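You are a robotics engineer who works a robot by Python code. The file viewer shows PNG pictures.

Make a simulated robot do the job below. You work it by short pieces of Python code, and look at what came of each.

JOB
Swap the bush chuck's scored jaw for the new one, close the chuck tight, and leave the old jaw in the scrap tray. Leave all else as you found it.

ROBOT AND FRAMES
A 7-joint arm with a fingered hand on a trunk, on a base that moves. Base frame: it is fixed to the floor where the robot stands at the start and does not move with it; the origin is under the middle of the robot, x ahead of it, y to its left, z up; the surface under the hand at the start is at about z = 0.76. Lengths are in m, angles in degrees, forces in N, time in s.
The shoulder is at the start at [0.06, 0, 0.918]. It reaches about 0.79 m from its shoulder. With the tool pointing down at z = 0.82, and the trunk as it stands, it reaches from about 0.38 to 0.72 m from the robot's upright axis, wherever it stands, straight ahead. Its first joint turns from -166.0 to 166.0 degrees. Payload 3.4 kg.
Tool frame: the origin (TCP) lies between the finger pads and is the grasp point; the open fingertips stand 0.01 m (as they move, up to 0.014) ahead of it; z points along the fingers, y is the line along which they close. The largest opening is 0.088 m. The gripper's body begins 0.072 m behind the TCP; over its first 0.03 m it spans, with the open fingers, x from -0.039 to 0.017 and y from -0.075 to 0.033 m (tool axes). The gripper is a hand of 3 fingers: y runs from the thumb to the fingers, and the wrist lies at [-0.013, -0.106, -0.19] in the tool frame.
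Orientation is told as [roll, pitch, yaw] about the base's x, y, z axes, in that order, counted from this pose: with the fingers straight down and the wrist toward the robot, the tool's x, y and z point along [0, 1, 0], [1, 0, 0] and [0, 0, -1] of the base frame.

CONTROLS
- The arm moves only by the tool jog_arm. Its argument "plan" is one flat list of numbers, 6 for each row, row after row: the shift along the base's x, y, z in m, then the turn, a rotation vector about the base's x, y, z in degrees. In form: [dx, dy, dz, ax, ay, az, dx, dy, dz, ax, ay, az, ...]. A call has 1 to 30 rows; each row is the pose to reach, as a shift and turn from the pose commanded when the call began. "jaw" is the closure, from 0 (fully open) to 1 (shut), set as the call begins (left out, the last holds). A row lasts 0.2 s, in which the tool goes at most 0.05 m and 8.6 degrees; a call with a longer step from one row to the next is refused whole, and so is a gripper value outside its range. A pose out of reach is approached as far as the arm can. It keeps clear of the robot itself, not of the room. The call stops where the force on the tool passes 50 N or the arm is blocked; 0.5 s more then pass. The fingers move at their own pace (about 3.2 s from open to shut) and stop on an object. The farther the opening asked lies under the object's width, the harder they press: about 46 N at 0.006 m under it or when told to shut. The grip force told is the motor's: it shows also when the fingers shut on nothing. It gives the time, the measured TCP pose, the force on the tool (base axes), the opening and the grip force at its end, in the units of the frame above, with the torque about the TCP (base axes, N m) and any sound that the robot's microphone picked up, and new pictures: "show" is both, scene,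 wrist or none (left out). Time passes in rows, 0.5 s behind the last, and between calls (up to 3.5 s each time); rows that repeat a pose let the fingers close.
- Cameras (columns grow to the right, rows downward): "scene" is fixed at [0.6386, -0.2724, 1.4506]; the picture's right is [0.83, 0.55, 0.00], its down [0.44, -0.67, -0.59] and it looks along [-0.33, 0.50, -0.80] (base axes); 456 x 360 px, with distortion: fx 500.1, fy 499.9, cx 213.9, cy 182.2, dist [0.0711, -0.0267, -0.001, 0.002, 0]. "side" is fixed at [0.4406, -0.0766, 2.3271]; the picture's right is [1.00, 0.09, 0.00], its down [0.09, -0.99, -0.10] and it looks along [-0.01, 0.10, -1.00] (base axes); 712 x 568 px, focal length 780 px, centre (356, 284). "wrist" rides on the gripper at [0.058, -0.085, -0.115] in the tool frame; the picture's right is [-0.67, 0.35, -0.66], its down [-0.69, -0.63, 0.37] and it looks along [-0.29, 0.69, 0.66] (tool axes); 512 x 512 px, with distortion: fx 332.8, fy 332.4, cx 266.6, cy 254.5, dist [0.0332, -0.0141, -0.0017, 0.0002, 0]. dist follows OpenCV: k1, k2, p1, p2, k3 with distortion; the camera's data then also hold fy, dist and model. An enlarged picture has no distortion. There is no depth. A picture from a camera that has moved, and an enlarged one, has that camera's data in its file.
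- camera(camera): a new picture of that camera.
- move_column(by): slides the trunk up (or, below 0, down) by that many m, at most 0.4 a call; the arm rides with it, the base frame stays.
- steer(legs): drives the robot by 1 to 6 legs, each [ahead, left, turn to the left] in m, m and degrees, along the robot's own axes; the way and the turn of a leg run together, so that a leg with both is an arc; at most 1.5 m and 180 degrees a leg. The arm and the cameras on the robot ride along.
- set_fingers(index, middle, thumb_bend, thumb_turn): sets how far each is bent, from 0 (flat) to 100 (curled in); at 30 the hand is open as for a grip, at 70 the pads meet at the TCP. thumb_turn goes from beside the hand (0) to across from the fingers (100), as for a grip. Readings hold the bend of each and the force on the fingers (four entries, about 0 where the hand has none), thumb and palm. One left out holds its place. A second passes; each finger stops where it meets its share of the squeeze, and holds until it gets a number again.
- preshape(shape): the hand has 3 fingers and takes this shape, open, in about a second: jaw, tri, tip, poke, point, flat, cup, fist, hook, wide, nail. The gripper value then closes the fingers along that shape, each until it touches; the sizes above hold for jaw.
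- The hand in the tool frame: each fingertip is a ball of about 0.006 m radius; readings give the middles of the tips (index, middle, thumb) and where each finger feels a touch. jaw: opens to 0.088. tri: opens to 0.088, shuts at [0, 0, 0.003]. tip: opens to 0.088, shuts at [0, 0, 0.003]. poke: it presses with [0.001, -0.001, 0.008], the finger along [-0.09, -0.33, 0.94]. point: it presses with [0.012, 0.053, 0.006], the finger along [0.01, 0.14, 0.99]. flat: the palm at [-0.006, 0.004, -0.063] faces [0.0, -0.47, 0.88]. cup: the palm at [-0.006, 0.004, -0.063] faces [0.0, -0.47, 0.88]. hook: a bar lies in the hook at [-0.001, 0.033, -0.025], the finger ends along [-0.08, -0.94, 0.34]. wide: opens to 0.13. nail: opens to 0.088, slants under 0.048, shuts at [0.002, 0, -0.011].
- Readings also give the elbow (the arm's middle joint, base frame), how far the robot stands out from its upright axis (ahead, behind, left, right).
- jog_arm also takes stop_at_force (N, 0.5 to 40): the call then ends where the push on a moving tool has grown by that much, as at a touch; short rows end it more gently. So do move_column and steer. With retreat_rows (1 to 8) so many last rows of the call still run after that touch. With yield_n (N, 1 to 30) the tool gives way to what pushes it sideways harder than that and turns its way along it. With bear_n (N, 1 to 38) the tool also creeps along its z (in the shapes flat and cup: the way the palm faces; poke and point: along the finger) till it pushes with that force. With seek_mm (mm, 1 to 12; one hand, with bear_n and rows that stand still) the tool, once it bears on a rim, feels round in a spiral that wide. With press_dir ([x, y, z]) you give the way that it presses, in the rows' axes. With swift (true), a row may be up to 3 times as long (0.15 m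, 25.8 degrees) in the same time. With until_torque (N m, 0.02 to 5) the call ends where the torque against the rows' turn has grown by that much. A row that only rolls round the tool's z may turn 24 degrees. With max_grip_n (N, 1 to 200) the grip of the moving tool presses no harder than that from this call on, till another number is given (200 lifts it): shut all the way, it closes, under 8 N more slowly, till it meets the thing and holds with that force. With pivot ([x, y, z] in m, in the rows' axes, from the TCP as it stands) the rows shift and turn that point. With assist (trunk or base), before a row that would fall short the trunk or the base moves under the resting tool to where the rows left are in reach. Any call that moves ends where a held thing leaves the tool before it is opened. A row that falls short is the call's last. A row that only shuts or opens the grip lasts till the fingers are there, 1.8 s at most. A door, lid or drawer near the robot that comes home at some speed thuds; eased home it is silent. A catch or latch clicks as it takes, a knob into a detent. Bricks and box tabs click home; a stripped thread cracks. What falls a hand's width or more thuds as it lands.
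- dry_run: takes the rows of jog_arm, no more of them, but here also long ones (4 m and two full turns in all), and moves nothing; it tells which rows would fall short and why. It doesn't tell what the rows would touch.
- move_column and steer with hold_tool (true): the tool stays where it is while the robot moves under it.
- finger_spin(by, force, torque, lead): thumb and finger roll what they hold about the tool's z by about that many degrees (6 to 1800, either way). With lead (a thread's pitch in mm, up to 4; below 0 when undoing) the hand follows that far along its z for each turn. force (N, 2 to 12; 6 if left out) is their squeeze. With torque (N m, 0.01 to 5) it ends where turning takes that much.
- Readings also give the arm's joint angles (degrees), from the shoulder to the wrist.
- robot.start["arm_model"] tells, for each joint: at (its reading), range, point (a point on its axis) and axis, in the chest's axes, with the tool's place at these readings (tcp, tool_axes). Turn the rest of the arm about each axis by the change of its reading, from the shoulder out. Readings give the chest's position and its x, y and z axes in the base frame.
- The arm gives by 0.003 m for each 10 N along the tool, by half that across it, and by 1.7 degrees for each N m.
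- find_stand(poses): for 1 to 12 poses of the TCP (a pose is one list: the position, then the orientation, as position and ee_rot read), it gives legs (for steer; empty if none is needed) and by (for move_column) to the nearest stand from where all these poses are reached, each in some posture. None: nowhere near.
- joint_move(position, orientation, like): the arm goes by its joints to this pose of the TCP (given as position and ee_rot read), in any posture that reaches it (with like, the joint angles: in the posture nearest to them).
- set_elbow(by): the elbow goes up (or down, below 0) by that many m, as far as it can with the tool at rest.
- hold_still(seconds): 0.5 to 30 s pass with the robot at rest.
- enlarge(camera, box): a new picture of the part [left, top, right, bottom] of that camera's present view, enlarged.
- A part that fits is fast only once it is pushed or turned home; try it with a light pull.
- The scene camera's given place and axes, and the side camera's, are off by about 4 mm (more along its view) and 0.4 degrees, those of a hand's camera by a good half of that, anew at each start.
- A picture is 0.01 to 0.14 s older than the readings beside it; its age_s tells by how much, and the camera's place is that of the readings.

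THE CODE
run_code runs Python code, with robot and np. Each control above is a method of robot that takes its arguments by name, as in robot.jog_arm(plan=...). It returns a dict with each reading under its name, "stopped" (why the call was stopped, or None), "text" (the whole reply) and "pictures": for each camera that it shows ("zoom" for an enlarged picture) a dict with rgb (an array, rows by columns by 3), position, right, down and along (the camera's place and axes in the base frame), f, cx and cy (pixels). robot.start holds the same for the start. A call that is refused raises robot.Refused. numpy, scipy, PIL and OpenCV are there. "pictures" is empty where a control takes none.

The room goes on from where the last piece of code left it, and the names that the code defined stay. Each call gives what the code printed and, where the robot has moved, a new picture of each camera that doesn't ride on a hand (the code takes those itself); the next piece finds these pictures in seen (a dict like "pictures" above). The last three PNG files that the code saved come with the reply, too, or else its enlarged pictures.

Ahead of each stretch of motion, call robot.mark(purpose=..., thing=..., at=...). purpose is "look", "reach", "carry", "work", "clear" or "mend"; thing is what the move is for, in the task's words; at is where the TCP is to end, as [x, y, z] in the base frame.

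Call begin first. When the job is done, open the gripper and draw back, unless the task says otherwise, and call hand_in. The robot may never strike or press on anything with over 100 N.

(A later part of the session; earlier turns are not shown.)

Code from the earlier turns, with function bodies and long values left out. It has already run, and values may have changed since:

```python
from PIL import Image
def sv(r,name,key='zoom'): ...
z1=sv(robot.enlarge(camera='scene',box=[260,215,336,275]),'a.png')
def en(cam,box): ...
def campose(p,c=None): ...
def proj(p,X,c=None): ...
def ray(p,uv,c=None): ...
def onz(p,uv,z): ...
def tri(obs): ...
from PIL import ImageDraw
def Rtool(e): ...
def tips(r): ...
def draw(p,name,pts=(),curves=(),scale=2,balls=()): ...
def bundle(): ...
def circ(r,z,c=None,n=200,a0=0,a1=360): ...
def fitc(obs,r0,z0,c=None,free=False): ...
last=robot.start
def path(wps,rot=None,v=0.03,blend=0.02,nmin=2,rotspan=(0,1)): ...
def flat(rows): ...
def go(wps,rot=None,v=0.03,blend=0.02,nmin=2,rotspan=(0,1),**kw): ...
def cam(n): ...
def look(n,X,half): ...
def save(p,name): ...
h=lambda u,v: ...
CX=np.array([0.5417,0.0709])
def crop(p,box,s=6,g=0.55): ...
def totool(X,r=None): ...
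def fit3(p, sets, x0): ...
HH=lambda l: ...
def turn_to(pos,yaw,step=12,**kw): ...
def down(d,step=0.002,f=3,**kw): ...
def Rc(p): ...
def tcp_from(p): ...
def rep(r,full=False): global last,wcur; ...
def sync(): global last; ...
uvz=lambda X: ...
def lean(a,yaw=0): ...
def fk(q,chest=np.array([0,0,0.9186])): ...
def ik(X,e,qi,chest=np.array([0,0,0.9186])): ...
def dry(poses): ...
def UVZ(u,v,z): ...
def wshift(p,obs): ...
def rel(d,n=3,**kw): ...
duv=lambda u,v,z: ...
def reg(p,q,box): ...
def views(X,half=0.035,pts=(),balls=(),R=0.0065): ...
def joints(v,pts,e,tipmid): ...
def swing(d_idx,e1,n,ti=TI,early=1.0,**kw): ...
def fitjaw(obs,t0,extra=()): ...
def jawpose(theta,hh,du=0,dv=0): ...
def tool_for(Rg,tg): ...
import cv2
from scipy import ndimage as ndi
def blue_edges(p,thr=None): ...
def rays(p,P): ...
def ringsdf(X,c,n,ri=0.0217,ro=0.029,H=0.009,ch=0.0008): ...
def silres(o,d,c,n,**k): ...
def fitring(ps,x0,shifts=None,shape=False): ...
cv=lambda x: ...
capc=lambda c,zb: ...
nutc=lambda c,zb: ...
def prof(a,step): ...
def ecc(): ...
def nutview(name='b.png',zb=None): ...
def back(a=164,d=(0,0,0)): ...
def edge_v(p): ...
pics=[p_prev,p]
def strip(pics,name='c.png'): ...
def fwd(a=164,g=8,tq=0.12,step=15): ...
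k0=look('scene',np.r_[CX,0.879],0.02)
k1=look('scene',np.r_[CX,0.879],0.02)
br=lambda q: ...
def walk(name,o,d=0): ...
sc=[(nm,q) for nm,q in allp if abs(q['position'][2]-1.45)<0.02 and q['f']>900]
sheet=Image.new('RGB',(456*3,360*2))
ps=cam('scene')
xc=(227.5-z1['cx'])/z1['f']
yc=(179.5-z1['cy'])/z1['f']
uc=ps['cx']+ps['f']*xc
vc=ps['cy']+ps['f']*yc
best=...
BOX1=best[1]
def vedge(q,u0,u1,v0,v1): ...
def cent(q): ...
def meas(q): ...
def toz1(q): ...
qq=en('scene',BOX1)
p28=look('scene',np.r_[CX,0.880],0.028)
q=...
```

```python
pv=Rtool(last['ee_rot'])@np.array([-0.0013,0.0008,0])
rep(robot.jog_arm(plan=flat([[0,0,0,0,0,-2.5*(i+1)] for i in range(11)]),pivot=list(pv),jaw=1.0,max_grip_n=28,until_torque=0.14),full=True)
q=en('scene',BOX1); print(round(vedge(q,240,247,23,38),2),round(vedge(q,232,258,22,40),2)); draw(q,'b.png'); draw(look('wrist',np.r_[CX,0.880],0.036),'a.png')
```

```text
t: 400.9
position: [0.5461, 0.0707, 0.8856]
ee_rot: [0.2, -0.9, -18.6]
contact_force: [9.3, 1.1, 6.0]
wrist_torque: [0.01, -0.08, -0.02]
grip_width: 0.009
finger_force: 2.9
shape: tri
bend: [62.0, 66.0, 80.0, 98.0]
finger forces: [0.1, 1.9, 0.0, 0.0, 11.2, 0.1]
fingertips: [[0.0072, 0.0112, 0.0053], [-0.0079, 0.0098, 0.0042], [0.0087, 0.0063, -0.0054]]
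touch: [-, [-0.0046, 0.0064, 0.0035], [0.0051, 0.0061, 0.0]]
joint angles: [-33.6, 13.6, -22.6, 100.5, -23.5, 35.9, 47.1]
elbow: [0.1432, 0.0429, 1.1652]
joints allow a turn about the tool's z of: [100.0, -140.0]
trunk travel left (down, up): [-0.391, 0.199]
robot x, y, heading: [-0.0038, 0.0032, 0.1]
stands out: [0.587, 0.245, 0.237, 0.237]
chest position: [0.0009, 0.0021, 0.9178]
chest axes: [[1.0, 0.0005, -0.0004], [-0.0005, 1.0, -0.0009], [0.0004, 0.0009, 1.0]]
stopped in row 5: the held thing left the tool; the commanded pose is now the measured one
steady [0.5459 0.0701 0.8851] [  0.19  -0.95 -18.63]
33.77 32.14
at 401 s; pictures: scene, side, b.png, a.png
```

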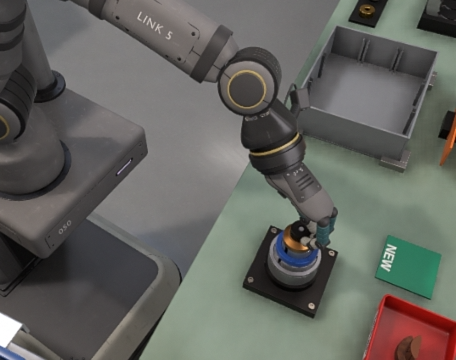

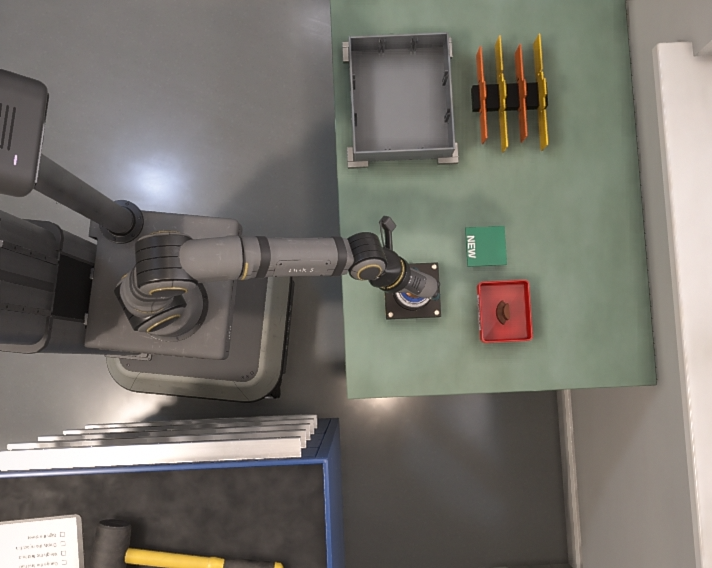

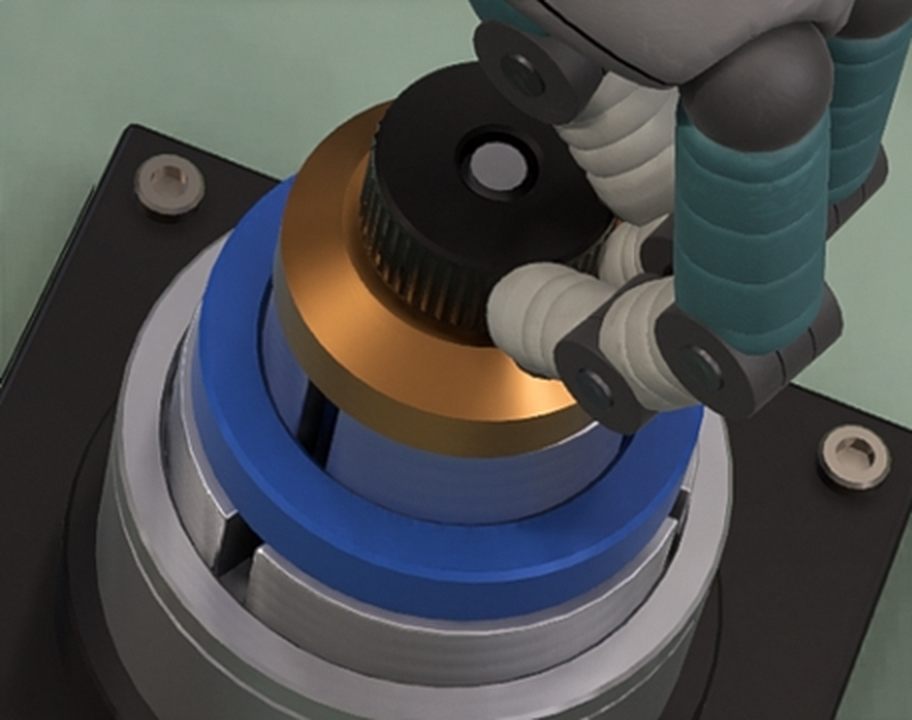

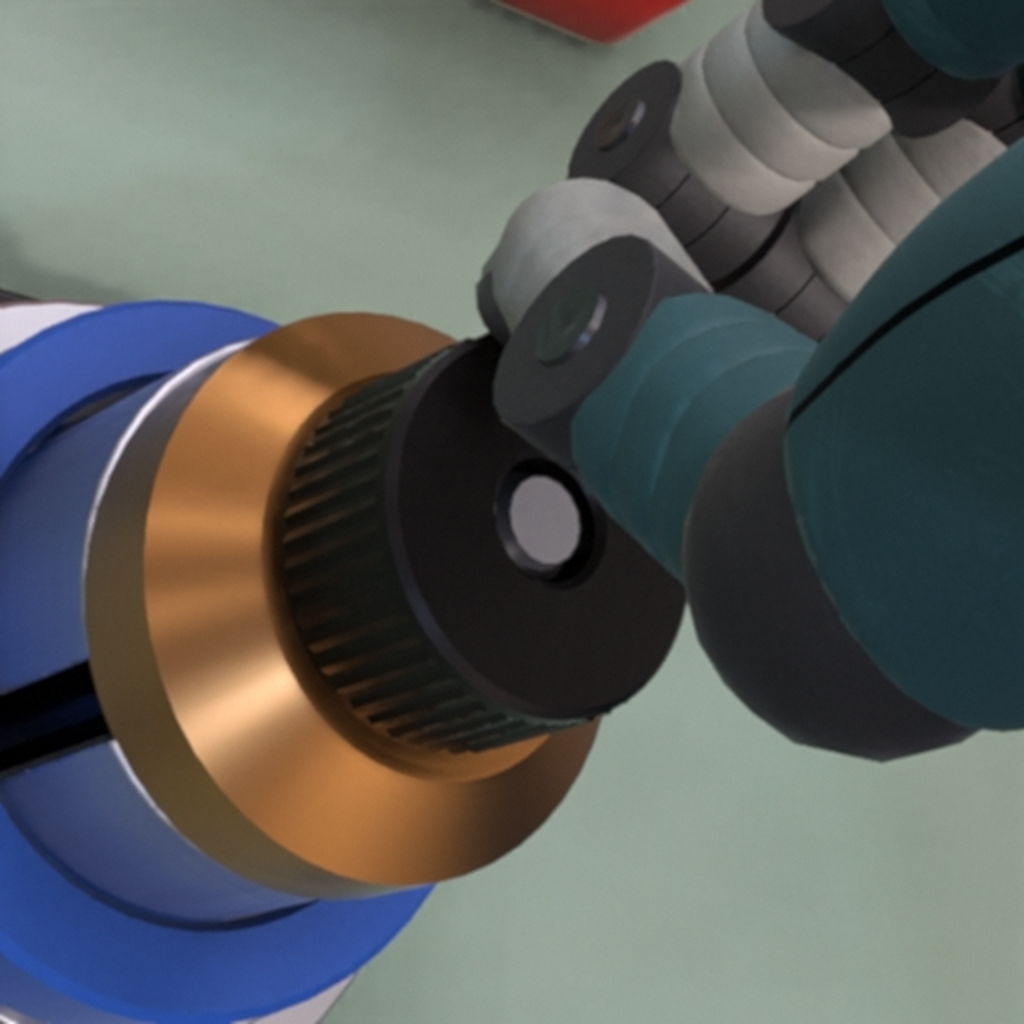

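```python
robot.mark(purpose="clear",thing="the chuck's nut",at=[0.546,0.071,0.935])
rep(robot.jog_arm(plan=flat([[0.002,0,0.008,0,0,0],[0.003,0,0.022,0,0,0],[0.002,0,0.038,0,0,0],[0,0,0.048,0,0,0],[0,0,0.051,0,0,0]]),jaw=0.5))
for i in range(2):
    q=en('scene',BOX1); print(round(vedge(q,240,247,23,38),2),round(vedge(q,232,258,22,40),2),cent(q))
Image.fromarray(np.hstack([z1['rgb'],q['rgb']])).resize((1824,720),Image.LANCZOS).save('e.png'); draw(look('wrist',np.r_[CX,0.855],0.055),'a.png')
```

```text
t 402.4 pos [0.5436 0.0701 0.9334] rot [ -0.   -0.6 -18.6] F [-0.1, -0.4, -0.1] T [-0.03, -0.01, -0.03] w 0.0443 gf 0.2 ff [0.0, 0.0, 0.0, 0.2, 0.0, 0.1] stop None
30.4 30.78 (np.float64(18.794966009600156), np.float64(18.86308325820521))
30.42 30.78 (np.float64(18.796728516576685), np.float64(18.8634640497398))
at 402 s; pictures: scene, side, e.png, a.png
```

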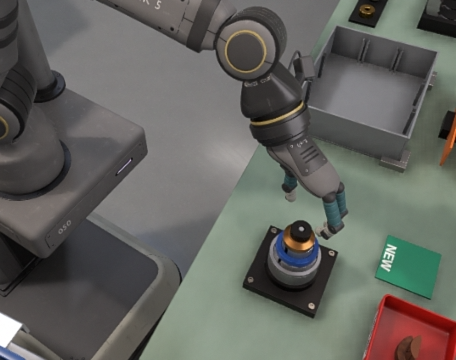

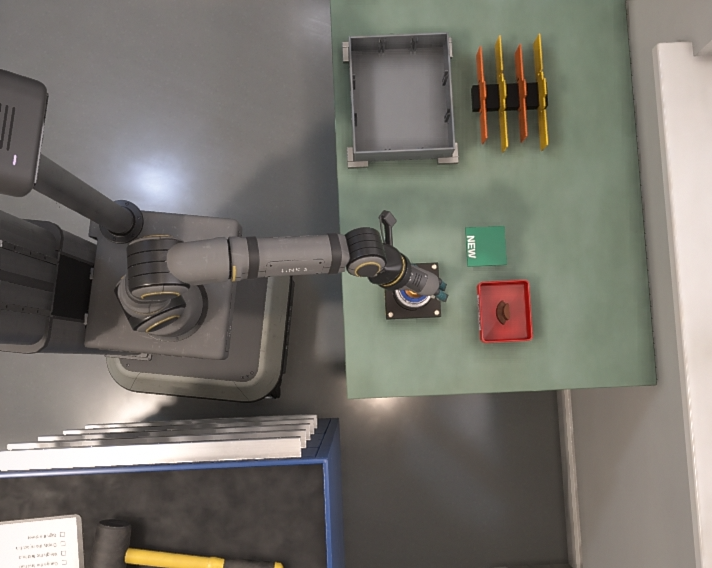

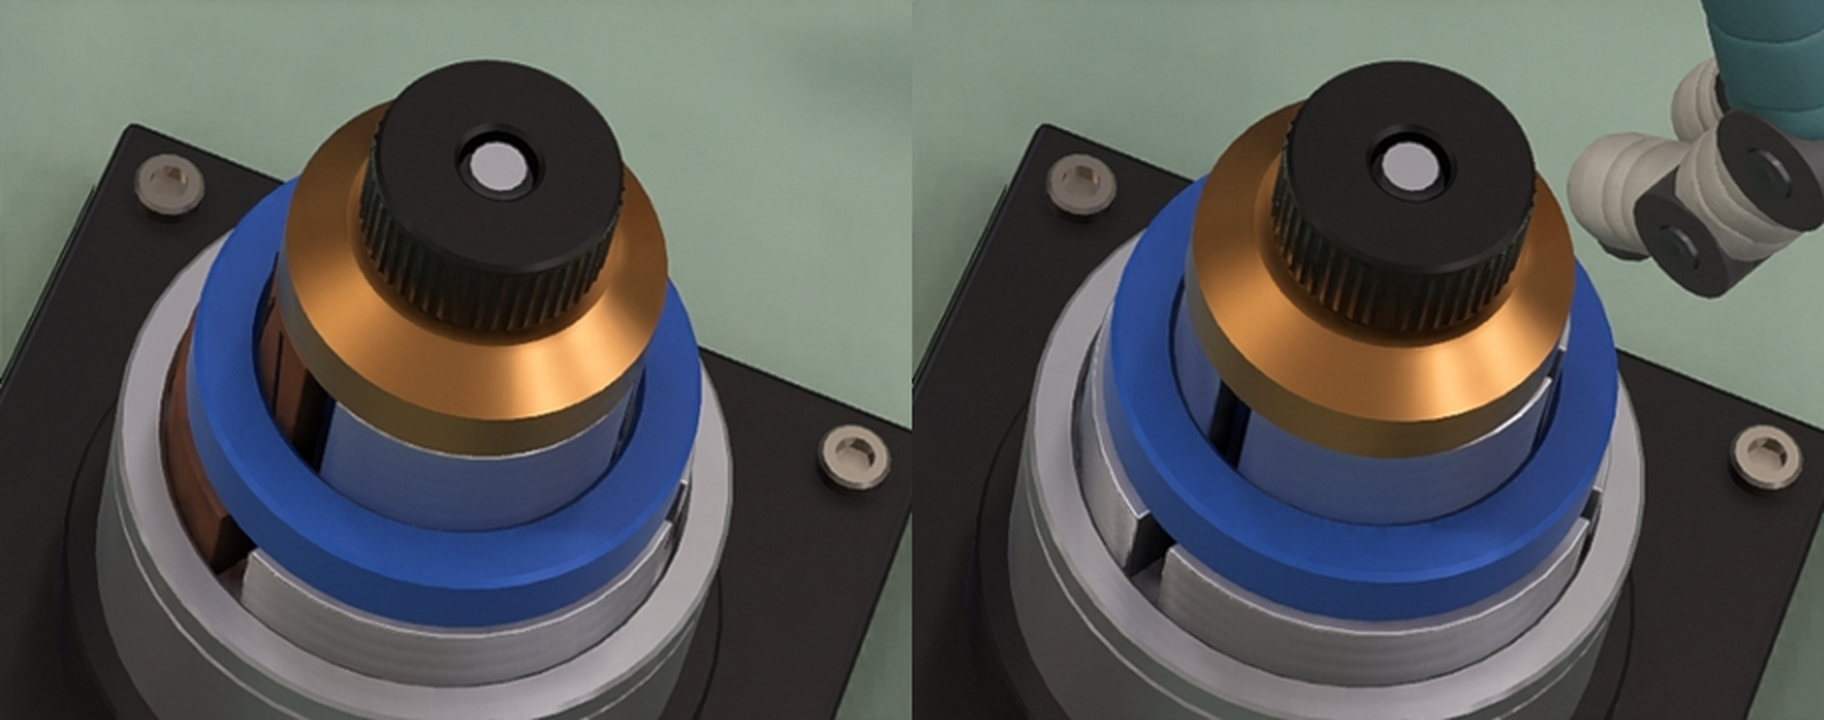

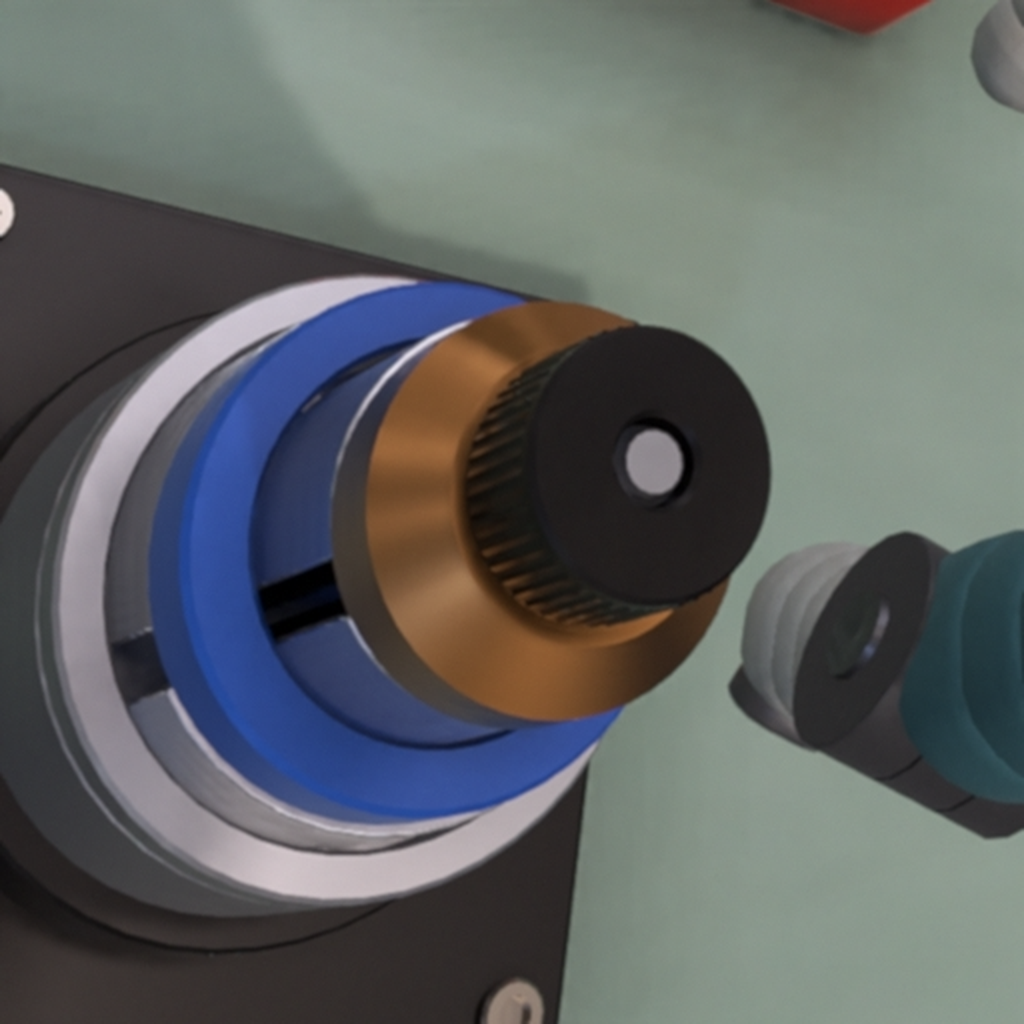

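```python
robot.mark(purpose="mend",thing="the chuck's nut",at=[0.5401,0.0716,0.8812])
go([[0.5401,0.0716,0.905],[0.5401,0.0716,0.8812]],rot=[0,0,18],v=0.014,jaw=0.6,rotspan=(0,0.9))
q=en('scene',BOX1); print(round(vedge(q,240,247,23,38),2),round(vedge(q,232,258,22,40),2)); draw(q,'b.png',balls=tips(last))
k2=look('scene',np.r_[CX,0.879],0.02)
draw(look('wrist',np.r_[CX,0.880],0.036),'a.png',curves=nutc(np.array(last['position'][:2])+ecc()[:2],0.872))
```

```text
t 404.7 pos [0.5397 0.0709 0.8825] rot [-0.2 -0.1 18.2] F [-0.1, -0.2, 0.8] T [-0.03, 0.01, -0.01] w 0.0349 gf 0.0 ff [0.0, 0.1, 0.0, 0.0, 0.0, 0.1] stop None
30.52 30.86
Traceback (most recent call last):
  File "code6", line 13, in draw
    u,v=f(X); rr=0.006*p['f']*scale/((X-p['position'])@p['along']); d.ellipse([u-rr,v-rr,u+rr,v+rr],outline=(255,255,0))
        ~^^^
  File "code6", line 9, in <lambda>
    f=lambda X:(proj(p,X)+0.5)*scale-0.5
                ~~~~^^^^^
  File "code5", line 15, in proj
    o,R=campose(p,c); q=(np.asarray(X,float)-o)@R
        ~~~~~~~^^^^^
  File "code5", line 10, in campose
    c=(corr if c is None else c)[p['cam']]
                                 ~^^^^^^^
KeyError: 'cam'
at 405 s; pictures: scene, side, 742_zoom.png
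```

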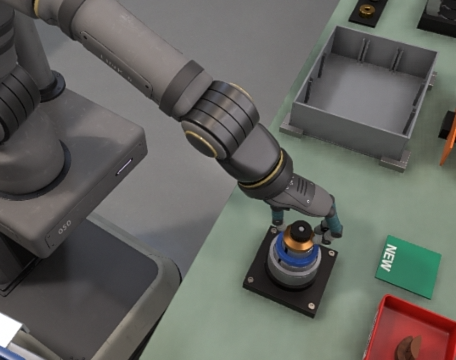

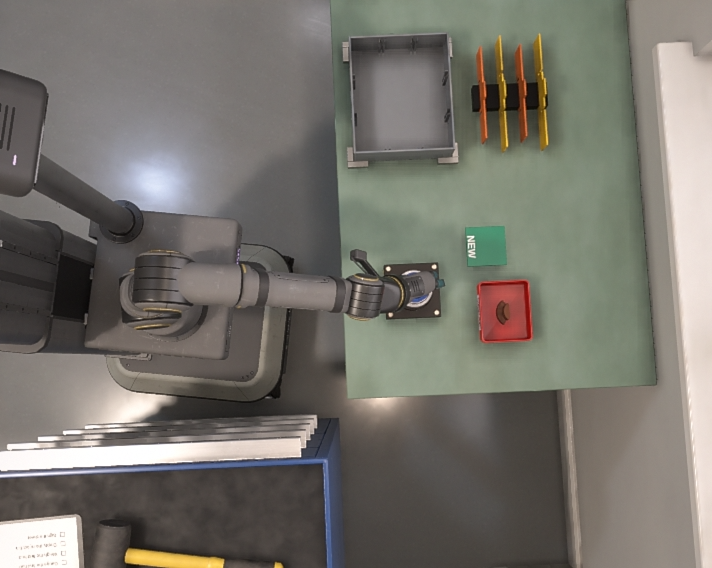

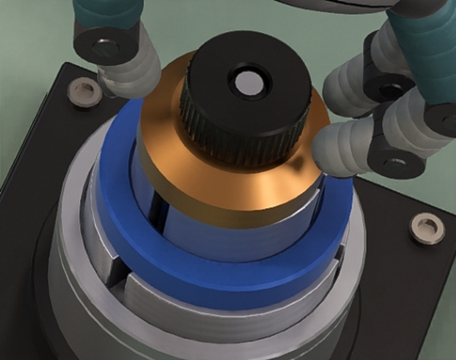

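```python
k2=look('scene',np.r_[CX,0.879],0.02)
rows=[[0.0002,0.0004,-0.0008,0,0,0]]
rep(robot.jog_arm(plan=flat(rows*4),jaw=1.0,max_grip_n=22))
rep(robot.jog_arm(plan=flat([[0,0,0,0,0,-2*(i+1)] for i in range(10)]),pivot=list(ecc()),until_torque=0.27),full=True)
k3=look('scene',np.r_[CX,0.879],0.02)
q=en('scene',BOX1); print(round(vedge(q,240,247,23,38),2),round(vedge(q,232,258,22,40),2))
Image.fromarray(np.vstack([np.hstack([br(k0),br(k1)]),np.hstack([br(k2),br(k3)])])).resize((1368,1080),Image.LANCZOS).save('c.png')
```

```text
t 406.5 pos [0.5408 0.0704 0.8814] rot [-0.2 -0.1 18.1] F [0.7, -2.2, -0.5] T [-0.04, -0.02, -0.01] w 0.0186 gf 22.3 ff [10.2, 9.4, 0.0, 0.0, 18.4, 0.0] stop None
    {'mean force': [0.37, -1.03, 0.08], 'touch': [[0.0066, 0.0135, 0.0038], [-0.0055, 0.011, 0.0039], [0.0001, -0.0121, 0.0016]]}
t: 410.5
position: [0.539, 0.0724, 0.8812]
ee_rot: [-0.3, -0.2, -1.5]
contact_force: [-1.2, 1.3, 1.5]
wrist_torque: [0.0, 0.01, 0.26]
grip_width: 0.0175
finger_force: 22.5
shape: tri
bend: [63.0, 62.0, 60.0, 100.0]
finger forces: [11.9, 12.2, 0.1, 0.0, 21.3, 0.0]
fingertips: [[0.0077, 0.0146, 0.0028], [-0.0079, 0.0159, 0.0021], [-0.0009, -0.0163, 0.0022]]
touch: [[0.0065, 0.0121, 0.0031], [-0.0061, 0.0122, 0.004], [0.0001, -0.0133, 0.0011]]
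joint angles: [-26.6, 11.3, -19.0, 103.7, -5.8, 29.2, 14.8]
elbow: [0.1387, 0.0278, 1.1648]
joints allow a turn about the tool's z of: [110.0, -120.0]
trunk travel left (down, up): [-0.391, 0.199]
robot x, y, heading: [-0.0037, 0.0031, 0.1]
stands out: [0.587, 0.245, 0.237, 0.237]
chest position: [-0.0006, 0.0009, 0.9171]
chest axes: [[1.0, 0.0, 0.0004], [0.0, 1.0, -0.0008], [-0.0004, 0.0008, 1.0]]
steady [0.5394 0.0724 0.881 ] [-0.18 -0.17 -1.48]
30.48 30.93
at 411 s; pictures: scene, side, c.png
```

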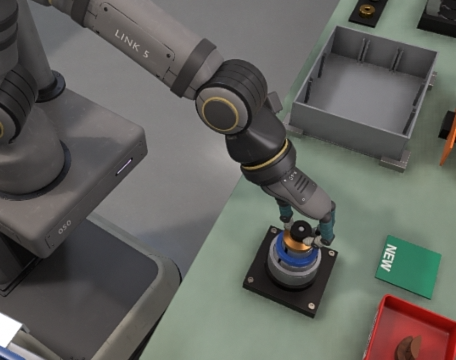

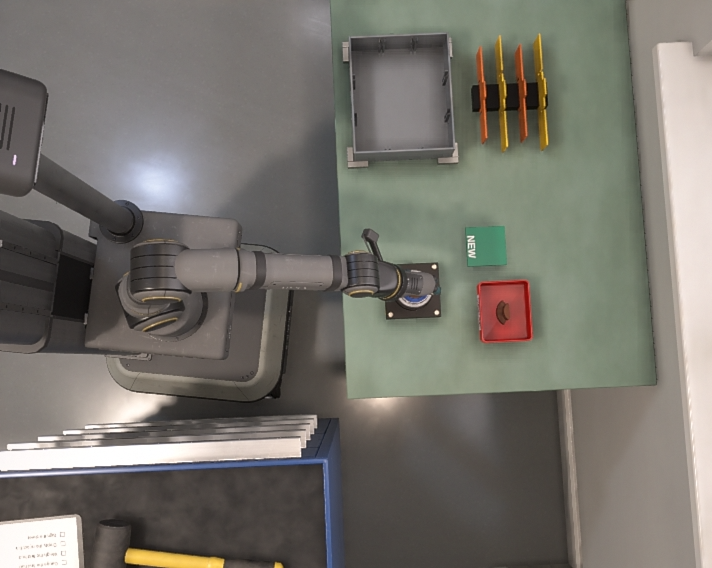

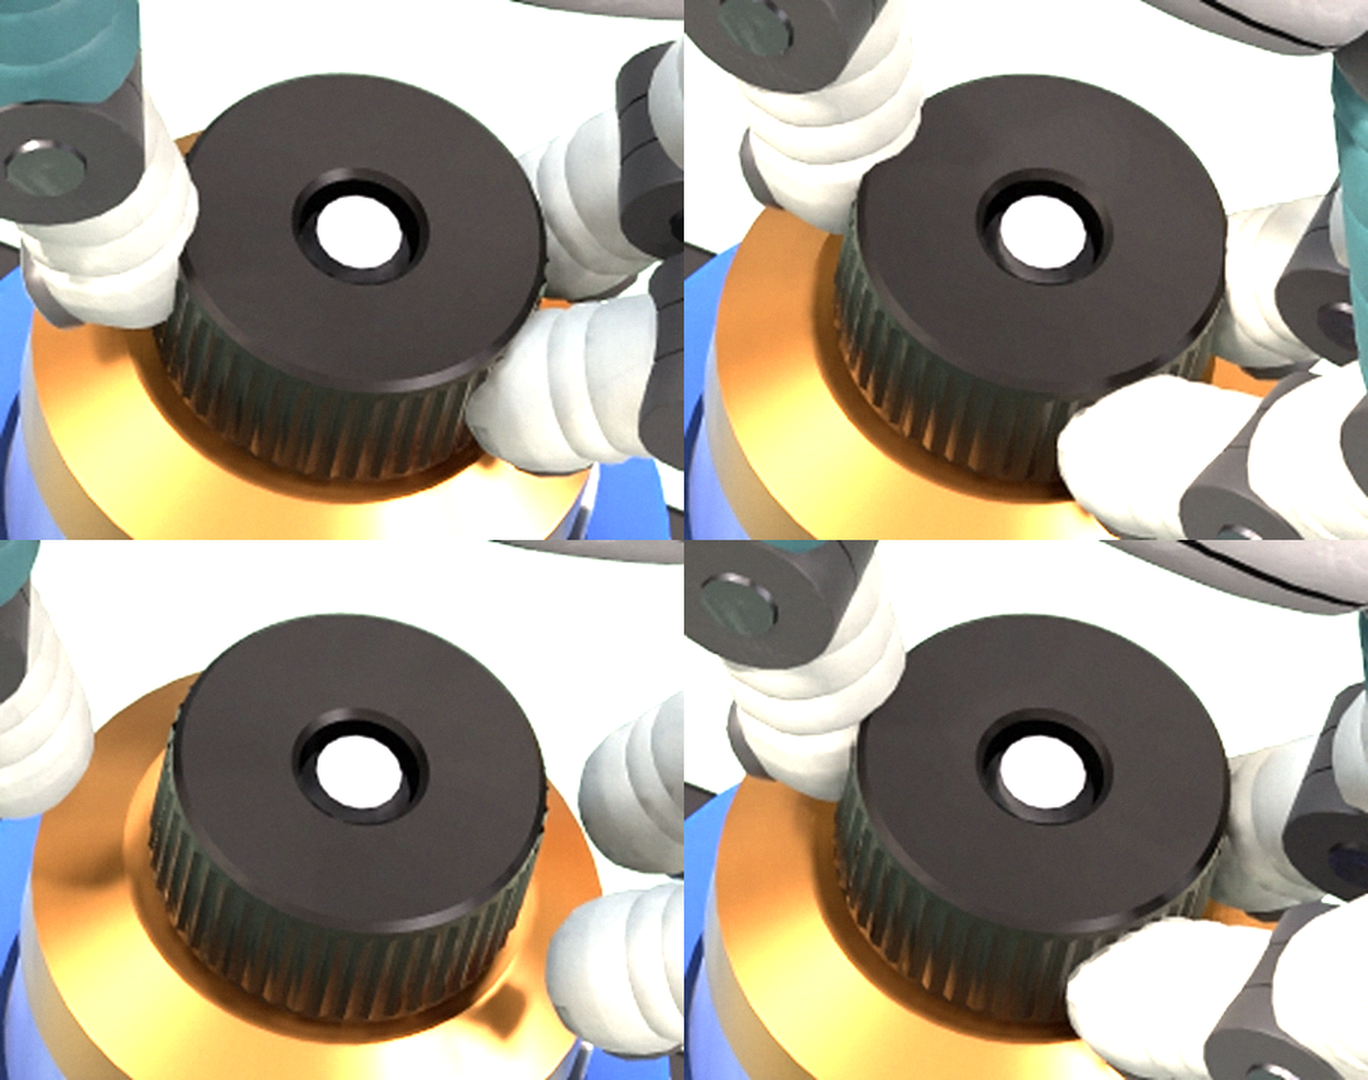

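```python
def unwrap(q,a0=-150,a1=-40):
    q=dict(q,cam='scene'); A_=np.radians(np.arange(a0,a1,0.1)); Z=np.arange(0.8865,0.8715,-0.0001)
    c=CX+[-0.0001,-0.0001]
    X=np.stack([c[0]+0.0133*np.cos(A_)[None]+0*Z[:,None],c[1]+0.0133*np.sin(A_)[None]+0*Z[:,None],Z[:,None]+0*A_[None]],-1)
    uv=proj(q,X).astype(np.float32); return cv2.remap(q['rgb'],uv[...,0],uv[...,1],cv2.INTER_CUBIC)
U_=[unwrap(q) for q in (z1,k0,k1,k2,k3)]
Image.fromarray(np.clip(np.vstack(U_).astype(float)*4,0,255).astype(np.uint8)).save('c.png')
for u_ in U_:
    s=u_[30:120,200:650].astype(float).mean((0,2)); s=s-ndi.gaussian_filter1d(s,60); a=np.arange(len(s))*0.1
    amp=[abs((s*np.hanning(len(s))*np.exp(-1j*np.radians(a)*N)).sum()) for N in range(20,70)]; N=20+int(np.argmax(amp))
    print(N,[round(float(np.degrees(np.angle((s*np.hanning(len(s))*np.exp(-1j*np.radians(a)*M)).sum()))/M),2) for M in (40,42,44,48)])
```

```text
45 [-3.1, -3.97, 3.44, 1.41]
46 [2.91, 1.94, 1.04, -0.52]
44 [-1.26, -2.22, -3.1, 2.86]
45 [-3.28, -3.88, 3.74, 2.06]
44 [-0.44, -1.4, -2.27, 3.75]
at 411 s; pictures: c.png
```

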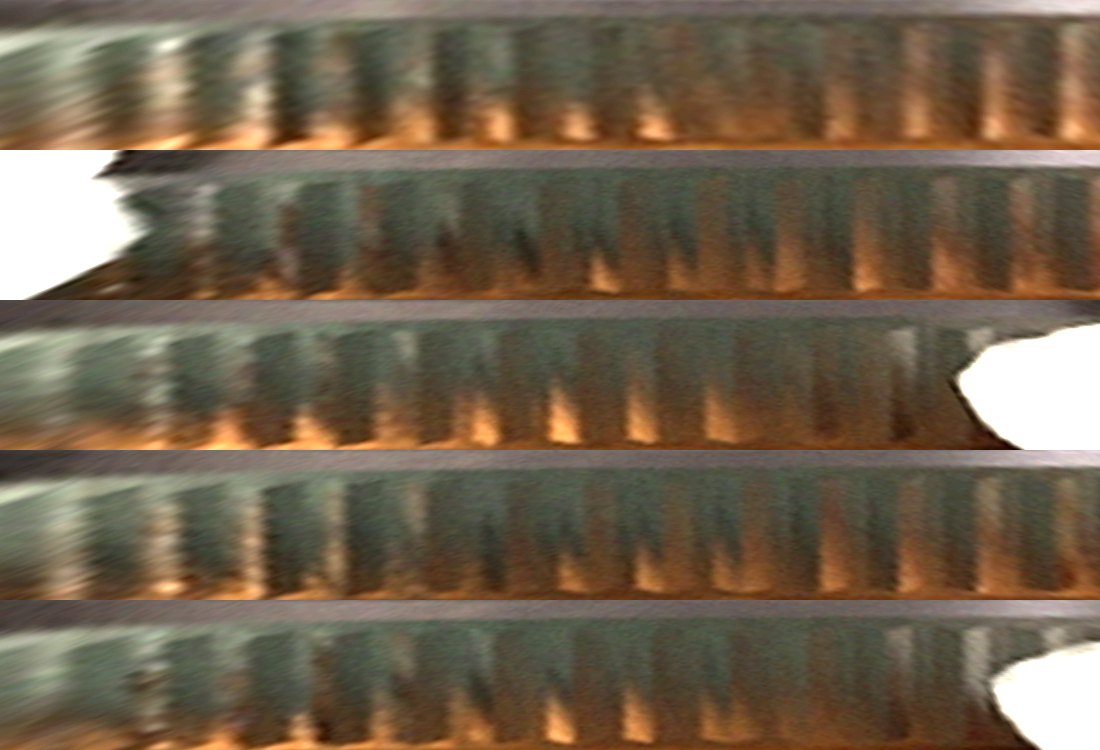

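```python
def halfedge(q,u0,u1,v0,v1):
    g=q['rgb'][v0:v1,u0:u1].astype(float)[...,1]; out=[]
    for c in g.T:
        i=int(np.argmin(np.diff(ndi.gaussian_filter1d(c,1)))); a=c[max(0,i-9):i-4].mean(); b=c[i+6:i+11].mean(); w=c[i-4:i+6]
        out.append(v0+i-4+((w-b)/(a-b)).sum())
    return np.mean(out)
for nm,q in (('k0',k0),('k1',k1),('k2',k2),('k3',k3),('k3b',look('scene',np.r_[CX,0.879],0.02)),('k3c',look('scene',np.r_[CX,0.879],0.02))):
    w=toz1(q); print(nm,round(halfedge(q,195,275,30,75),3),round(halfedge(q,275,320,35,105),3),round(vedge(w,240,247,23,38),2),round(vedge(w,232,258,22,40),2))
print('px per deg',(proj(k3,np.r_[CX,0.885])-proj(k3,np.r_[CX,0.886]))*1.25/360)
draw(look('wrist',np.r_[CX,0.880],0.03),'a.png')
```

```text
k0 50.781 67.277 30.4 30.79
k1 50.994 67.544 30.52 30.93
k2 50.956 67.495 30.51 30.89
k3 50.967 67.521 30.56 30.98
k3b 50.975 67.52 30.56 30.98
k3c 50.964 67.519 30.54 30.98
px per deg [-0.0044  0.0165]
at 411 s; pictures: a.png
```

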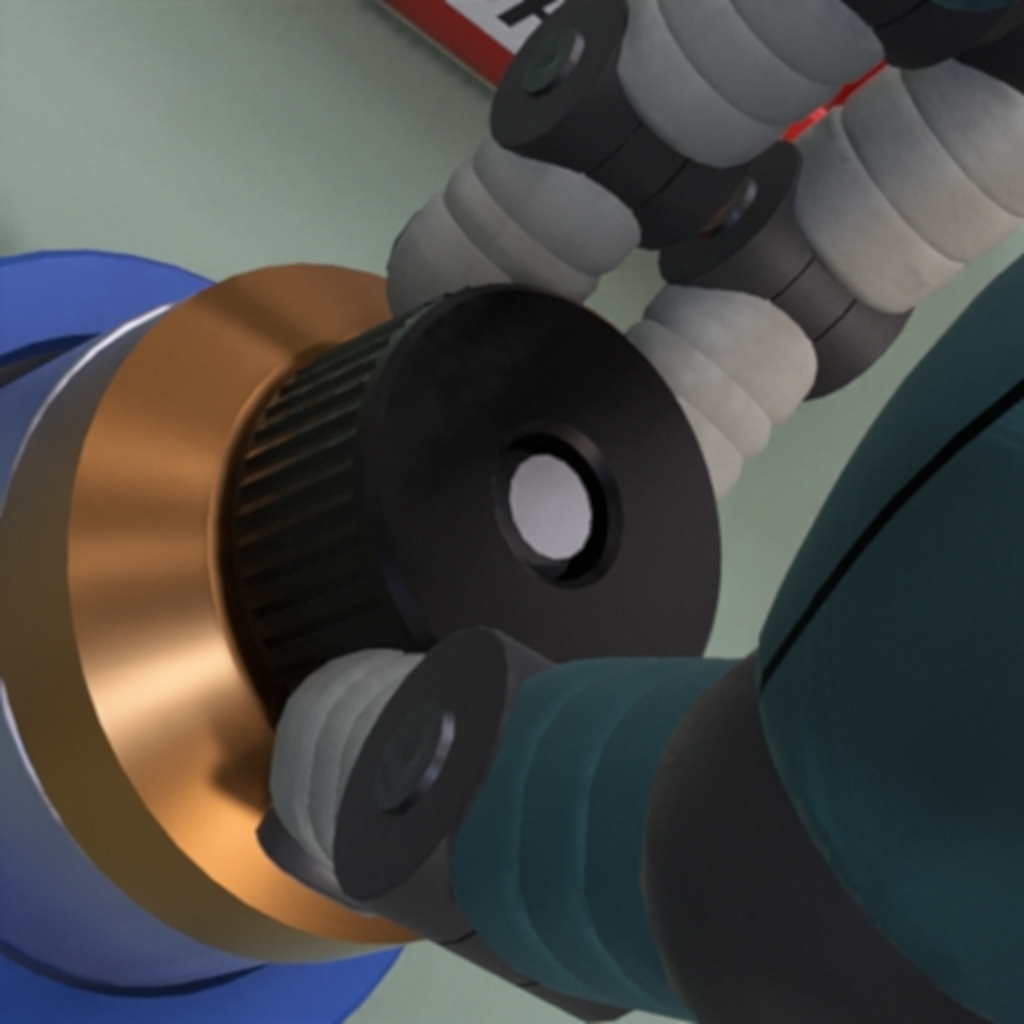

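```python
robot.mark(purpose="clear",thing="the bush chuck",at=[0.47,0.0724,1.02])
rows=[[0]*6]+path([[0.5394,0.0724,0.97],[0.47,0.0724,1.02]],None,0.03,0.04)
rep(robot.jog_arm(plan=flat([[0]*6]),jaw=0.6))
rep(robot.jog_arm(plan=flat(rows[1:]),jaw=0.0))
s0=robot.start['pictures']; print(s0.keys())
sd=cam('side'); scn=cam('scene')
Image.fromarray(np.hstack([s0['side']['rgb'],sd['rgb']]) if 'side' in s0 else np.hstack([s0['scene']['rgb'],scn['rgb']])).save('c.png')
a=look('scene',np.r_[CX,0.84],0.06); b=look('scene',np.array([0.715,0.044,0.78]),0.07); c=look('side',np.array([0.63,0.06,0.80]),0.16)
print(round(halfedge(look('scene',np.r_[CX,0.879],0.02),195,275,30,75),3))
Image.fromarray(np.hstack([a['rgb'],b['rgb']])).resize((1824,720),Image.LANCZOS).save('a.png'); draw(c,'b.png')
```

```text
t 411.8 pos [0.5392 0.0715 0.8808] rot [-0.1 -0.1 -1.9] F [0.2, -0.6, -0.2] T [0.02, -0.03, 0.0] w 0.035 gf 0.0 ff [0.0, 0.1, 0.0, 0.1, 0.1, 0.0] stop None
    {'mean force': [-0.22, 0.69, 0.44]}
t 414.2 pos [0.4709 0.0704 1.0194] rot [-0.1 -0.1 -1.9] F [0.0, 0.6, 0.0] T [-0.01, -0.02, 0.0] w 0.0833 gf 0.1 ff [0.1, 0.0, 0.0, 0.0, 0.0, 0.0] stop None
dict_keys(['scene', 'wrist', 'side'])
50.859
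at 414 s; pictures: scene, side, c.png, a.png, b.png
```

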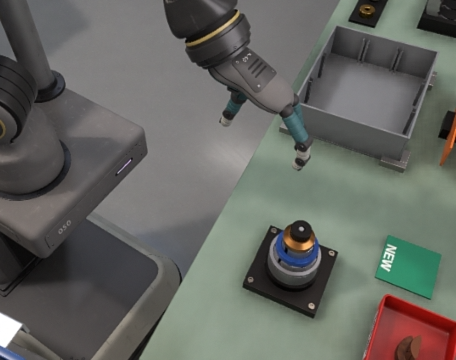

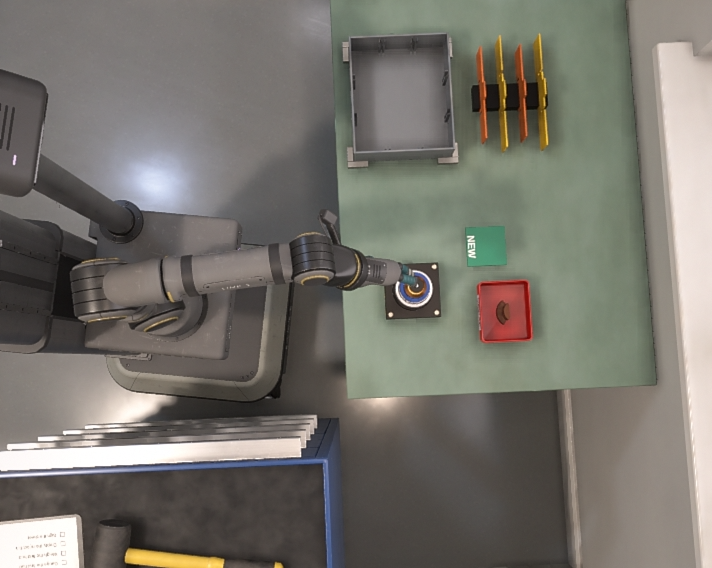

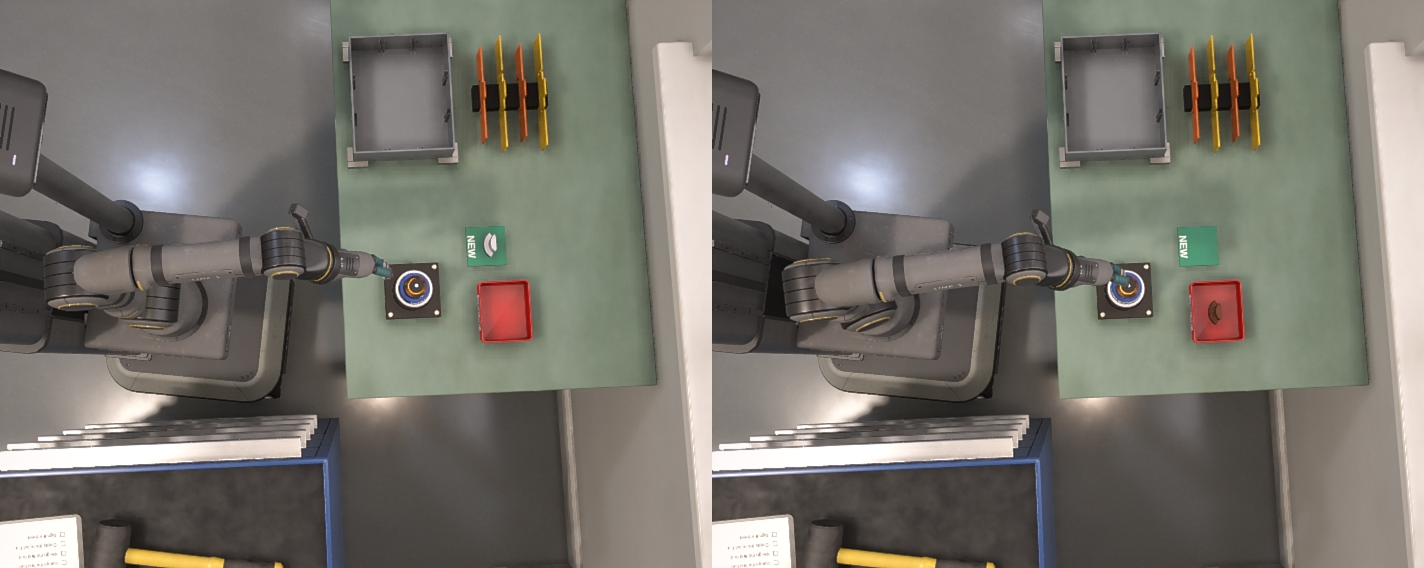

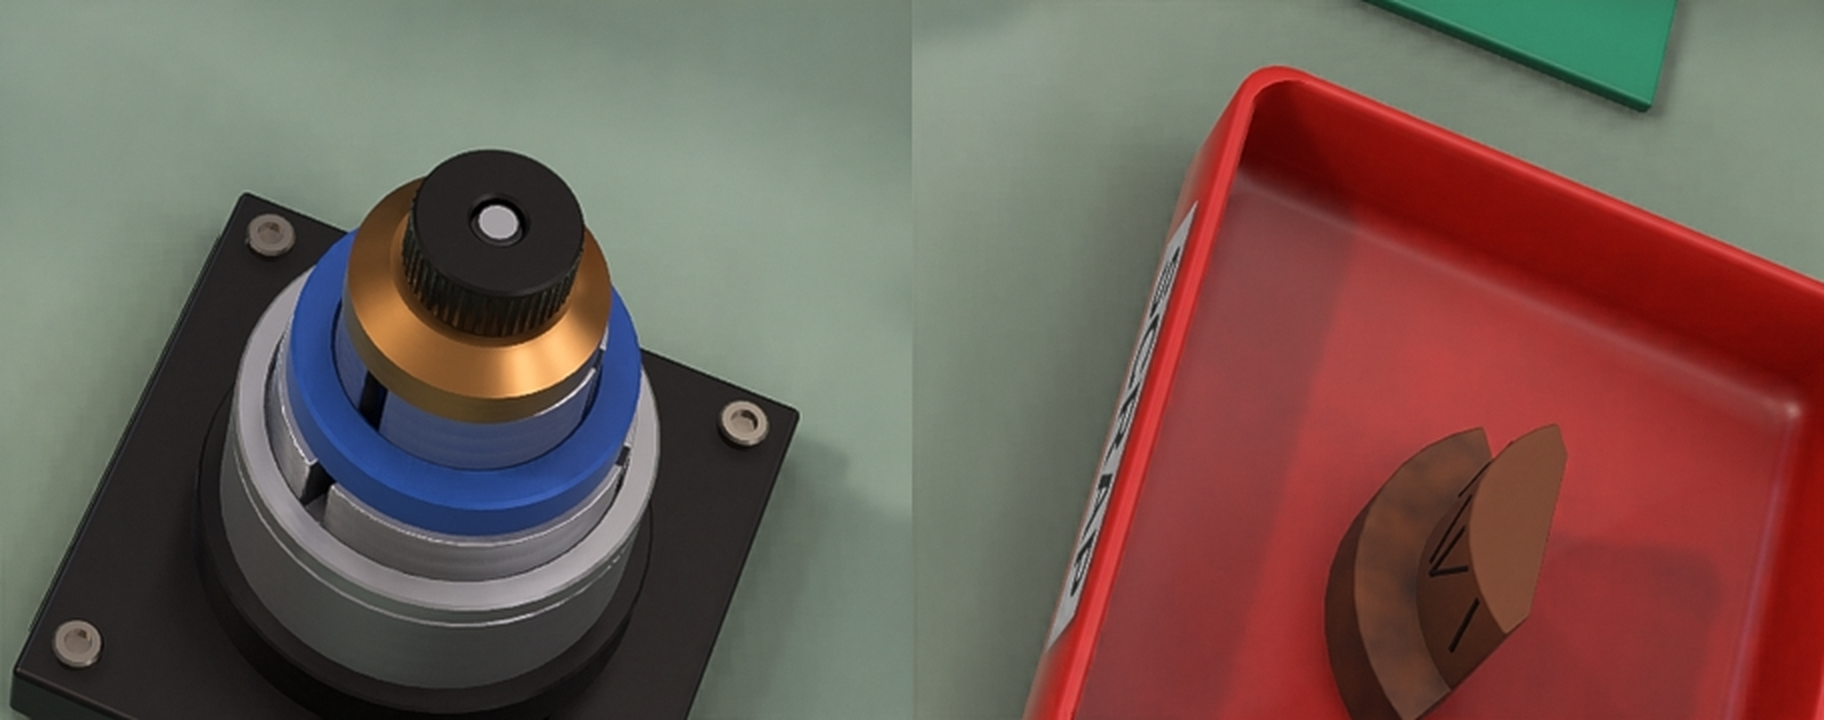

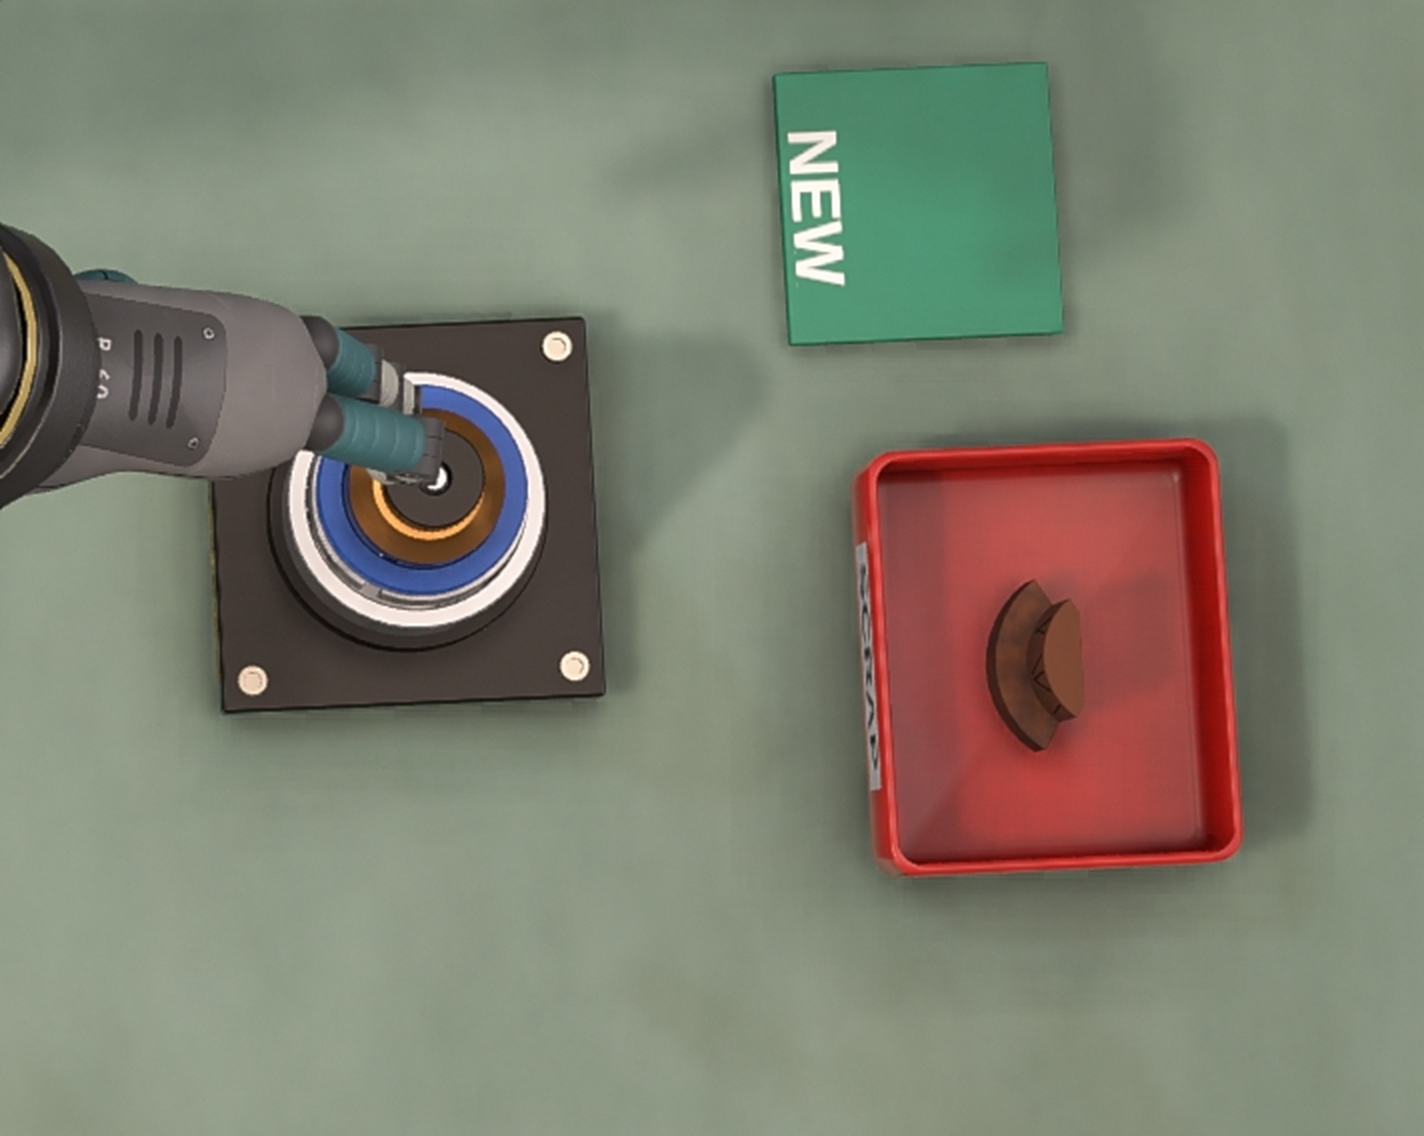

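```python
k4=look('scene',np.r_[CX,0.879],0.02)
Image.fromarray(np.clip(np.vstack([unwrap(q) for q in (k2,k3,k4)]).astype(float)*4,0,255).astype(np.uint8)).save('c.png')
q=en('scene',BOX1); print('orig',vedge(z1,232,258,22,40),'now',vedge(q,232,258,22,40))
draw(look('wrist',np.array([0.52,0.068,0.81]),0.095),'a.png')
```

```text
orig 30.393043062148227 now 30.779649181492488
at 414 s; pictures: c.png, a.png
```

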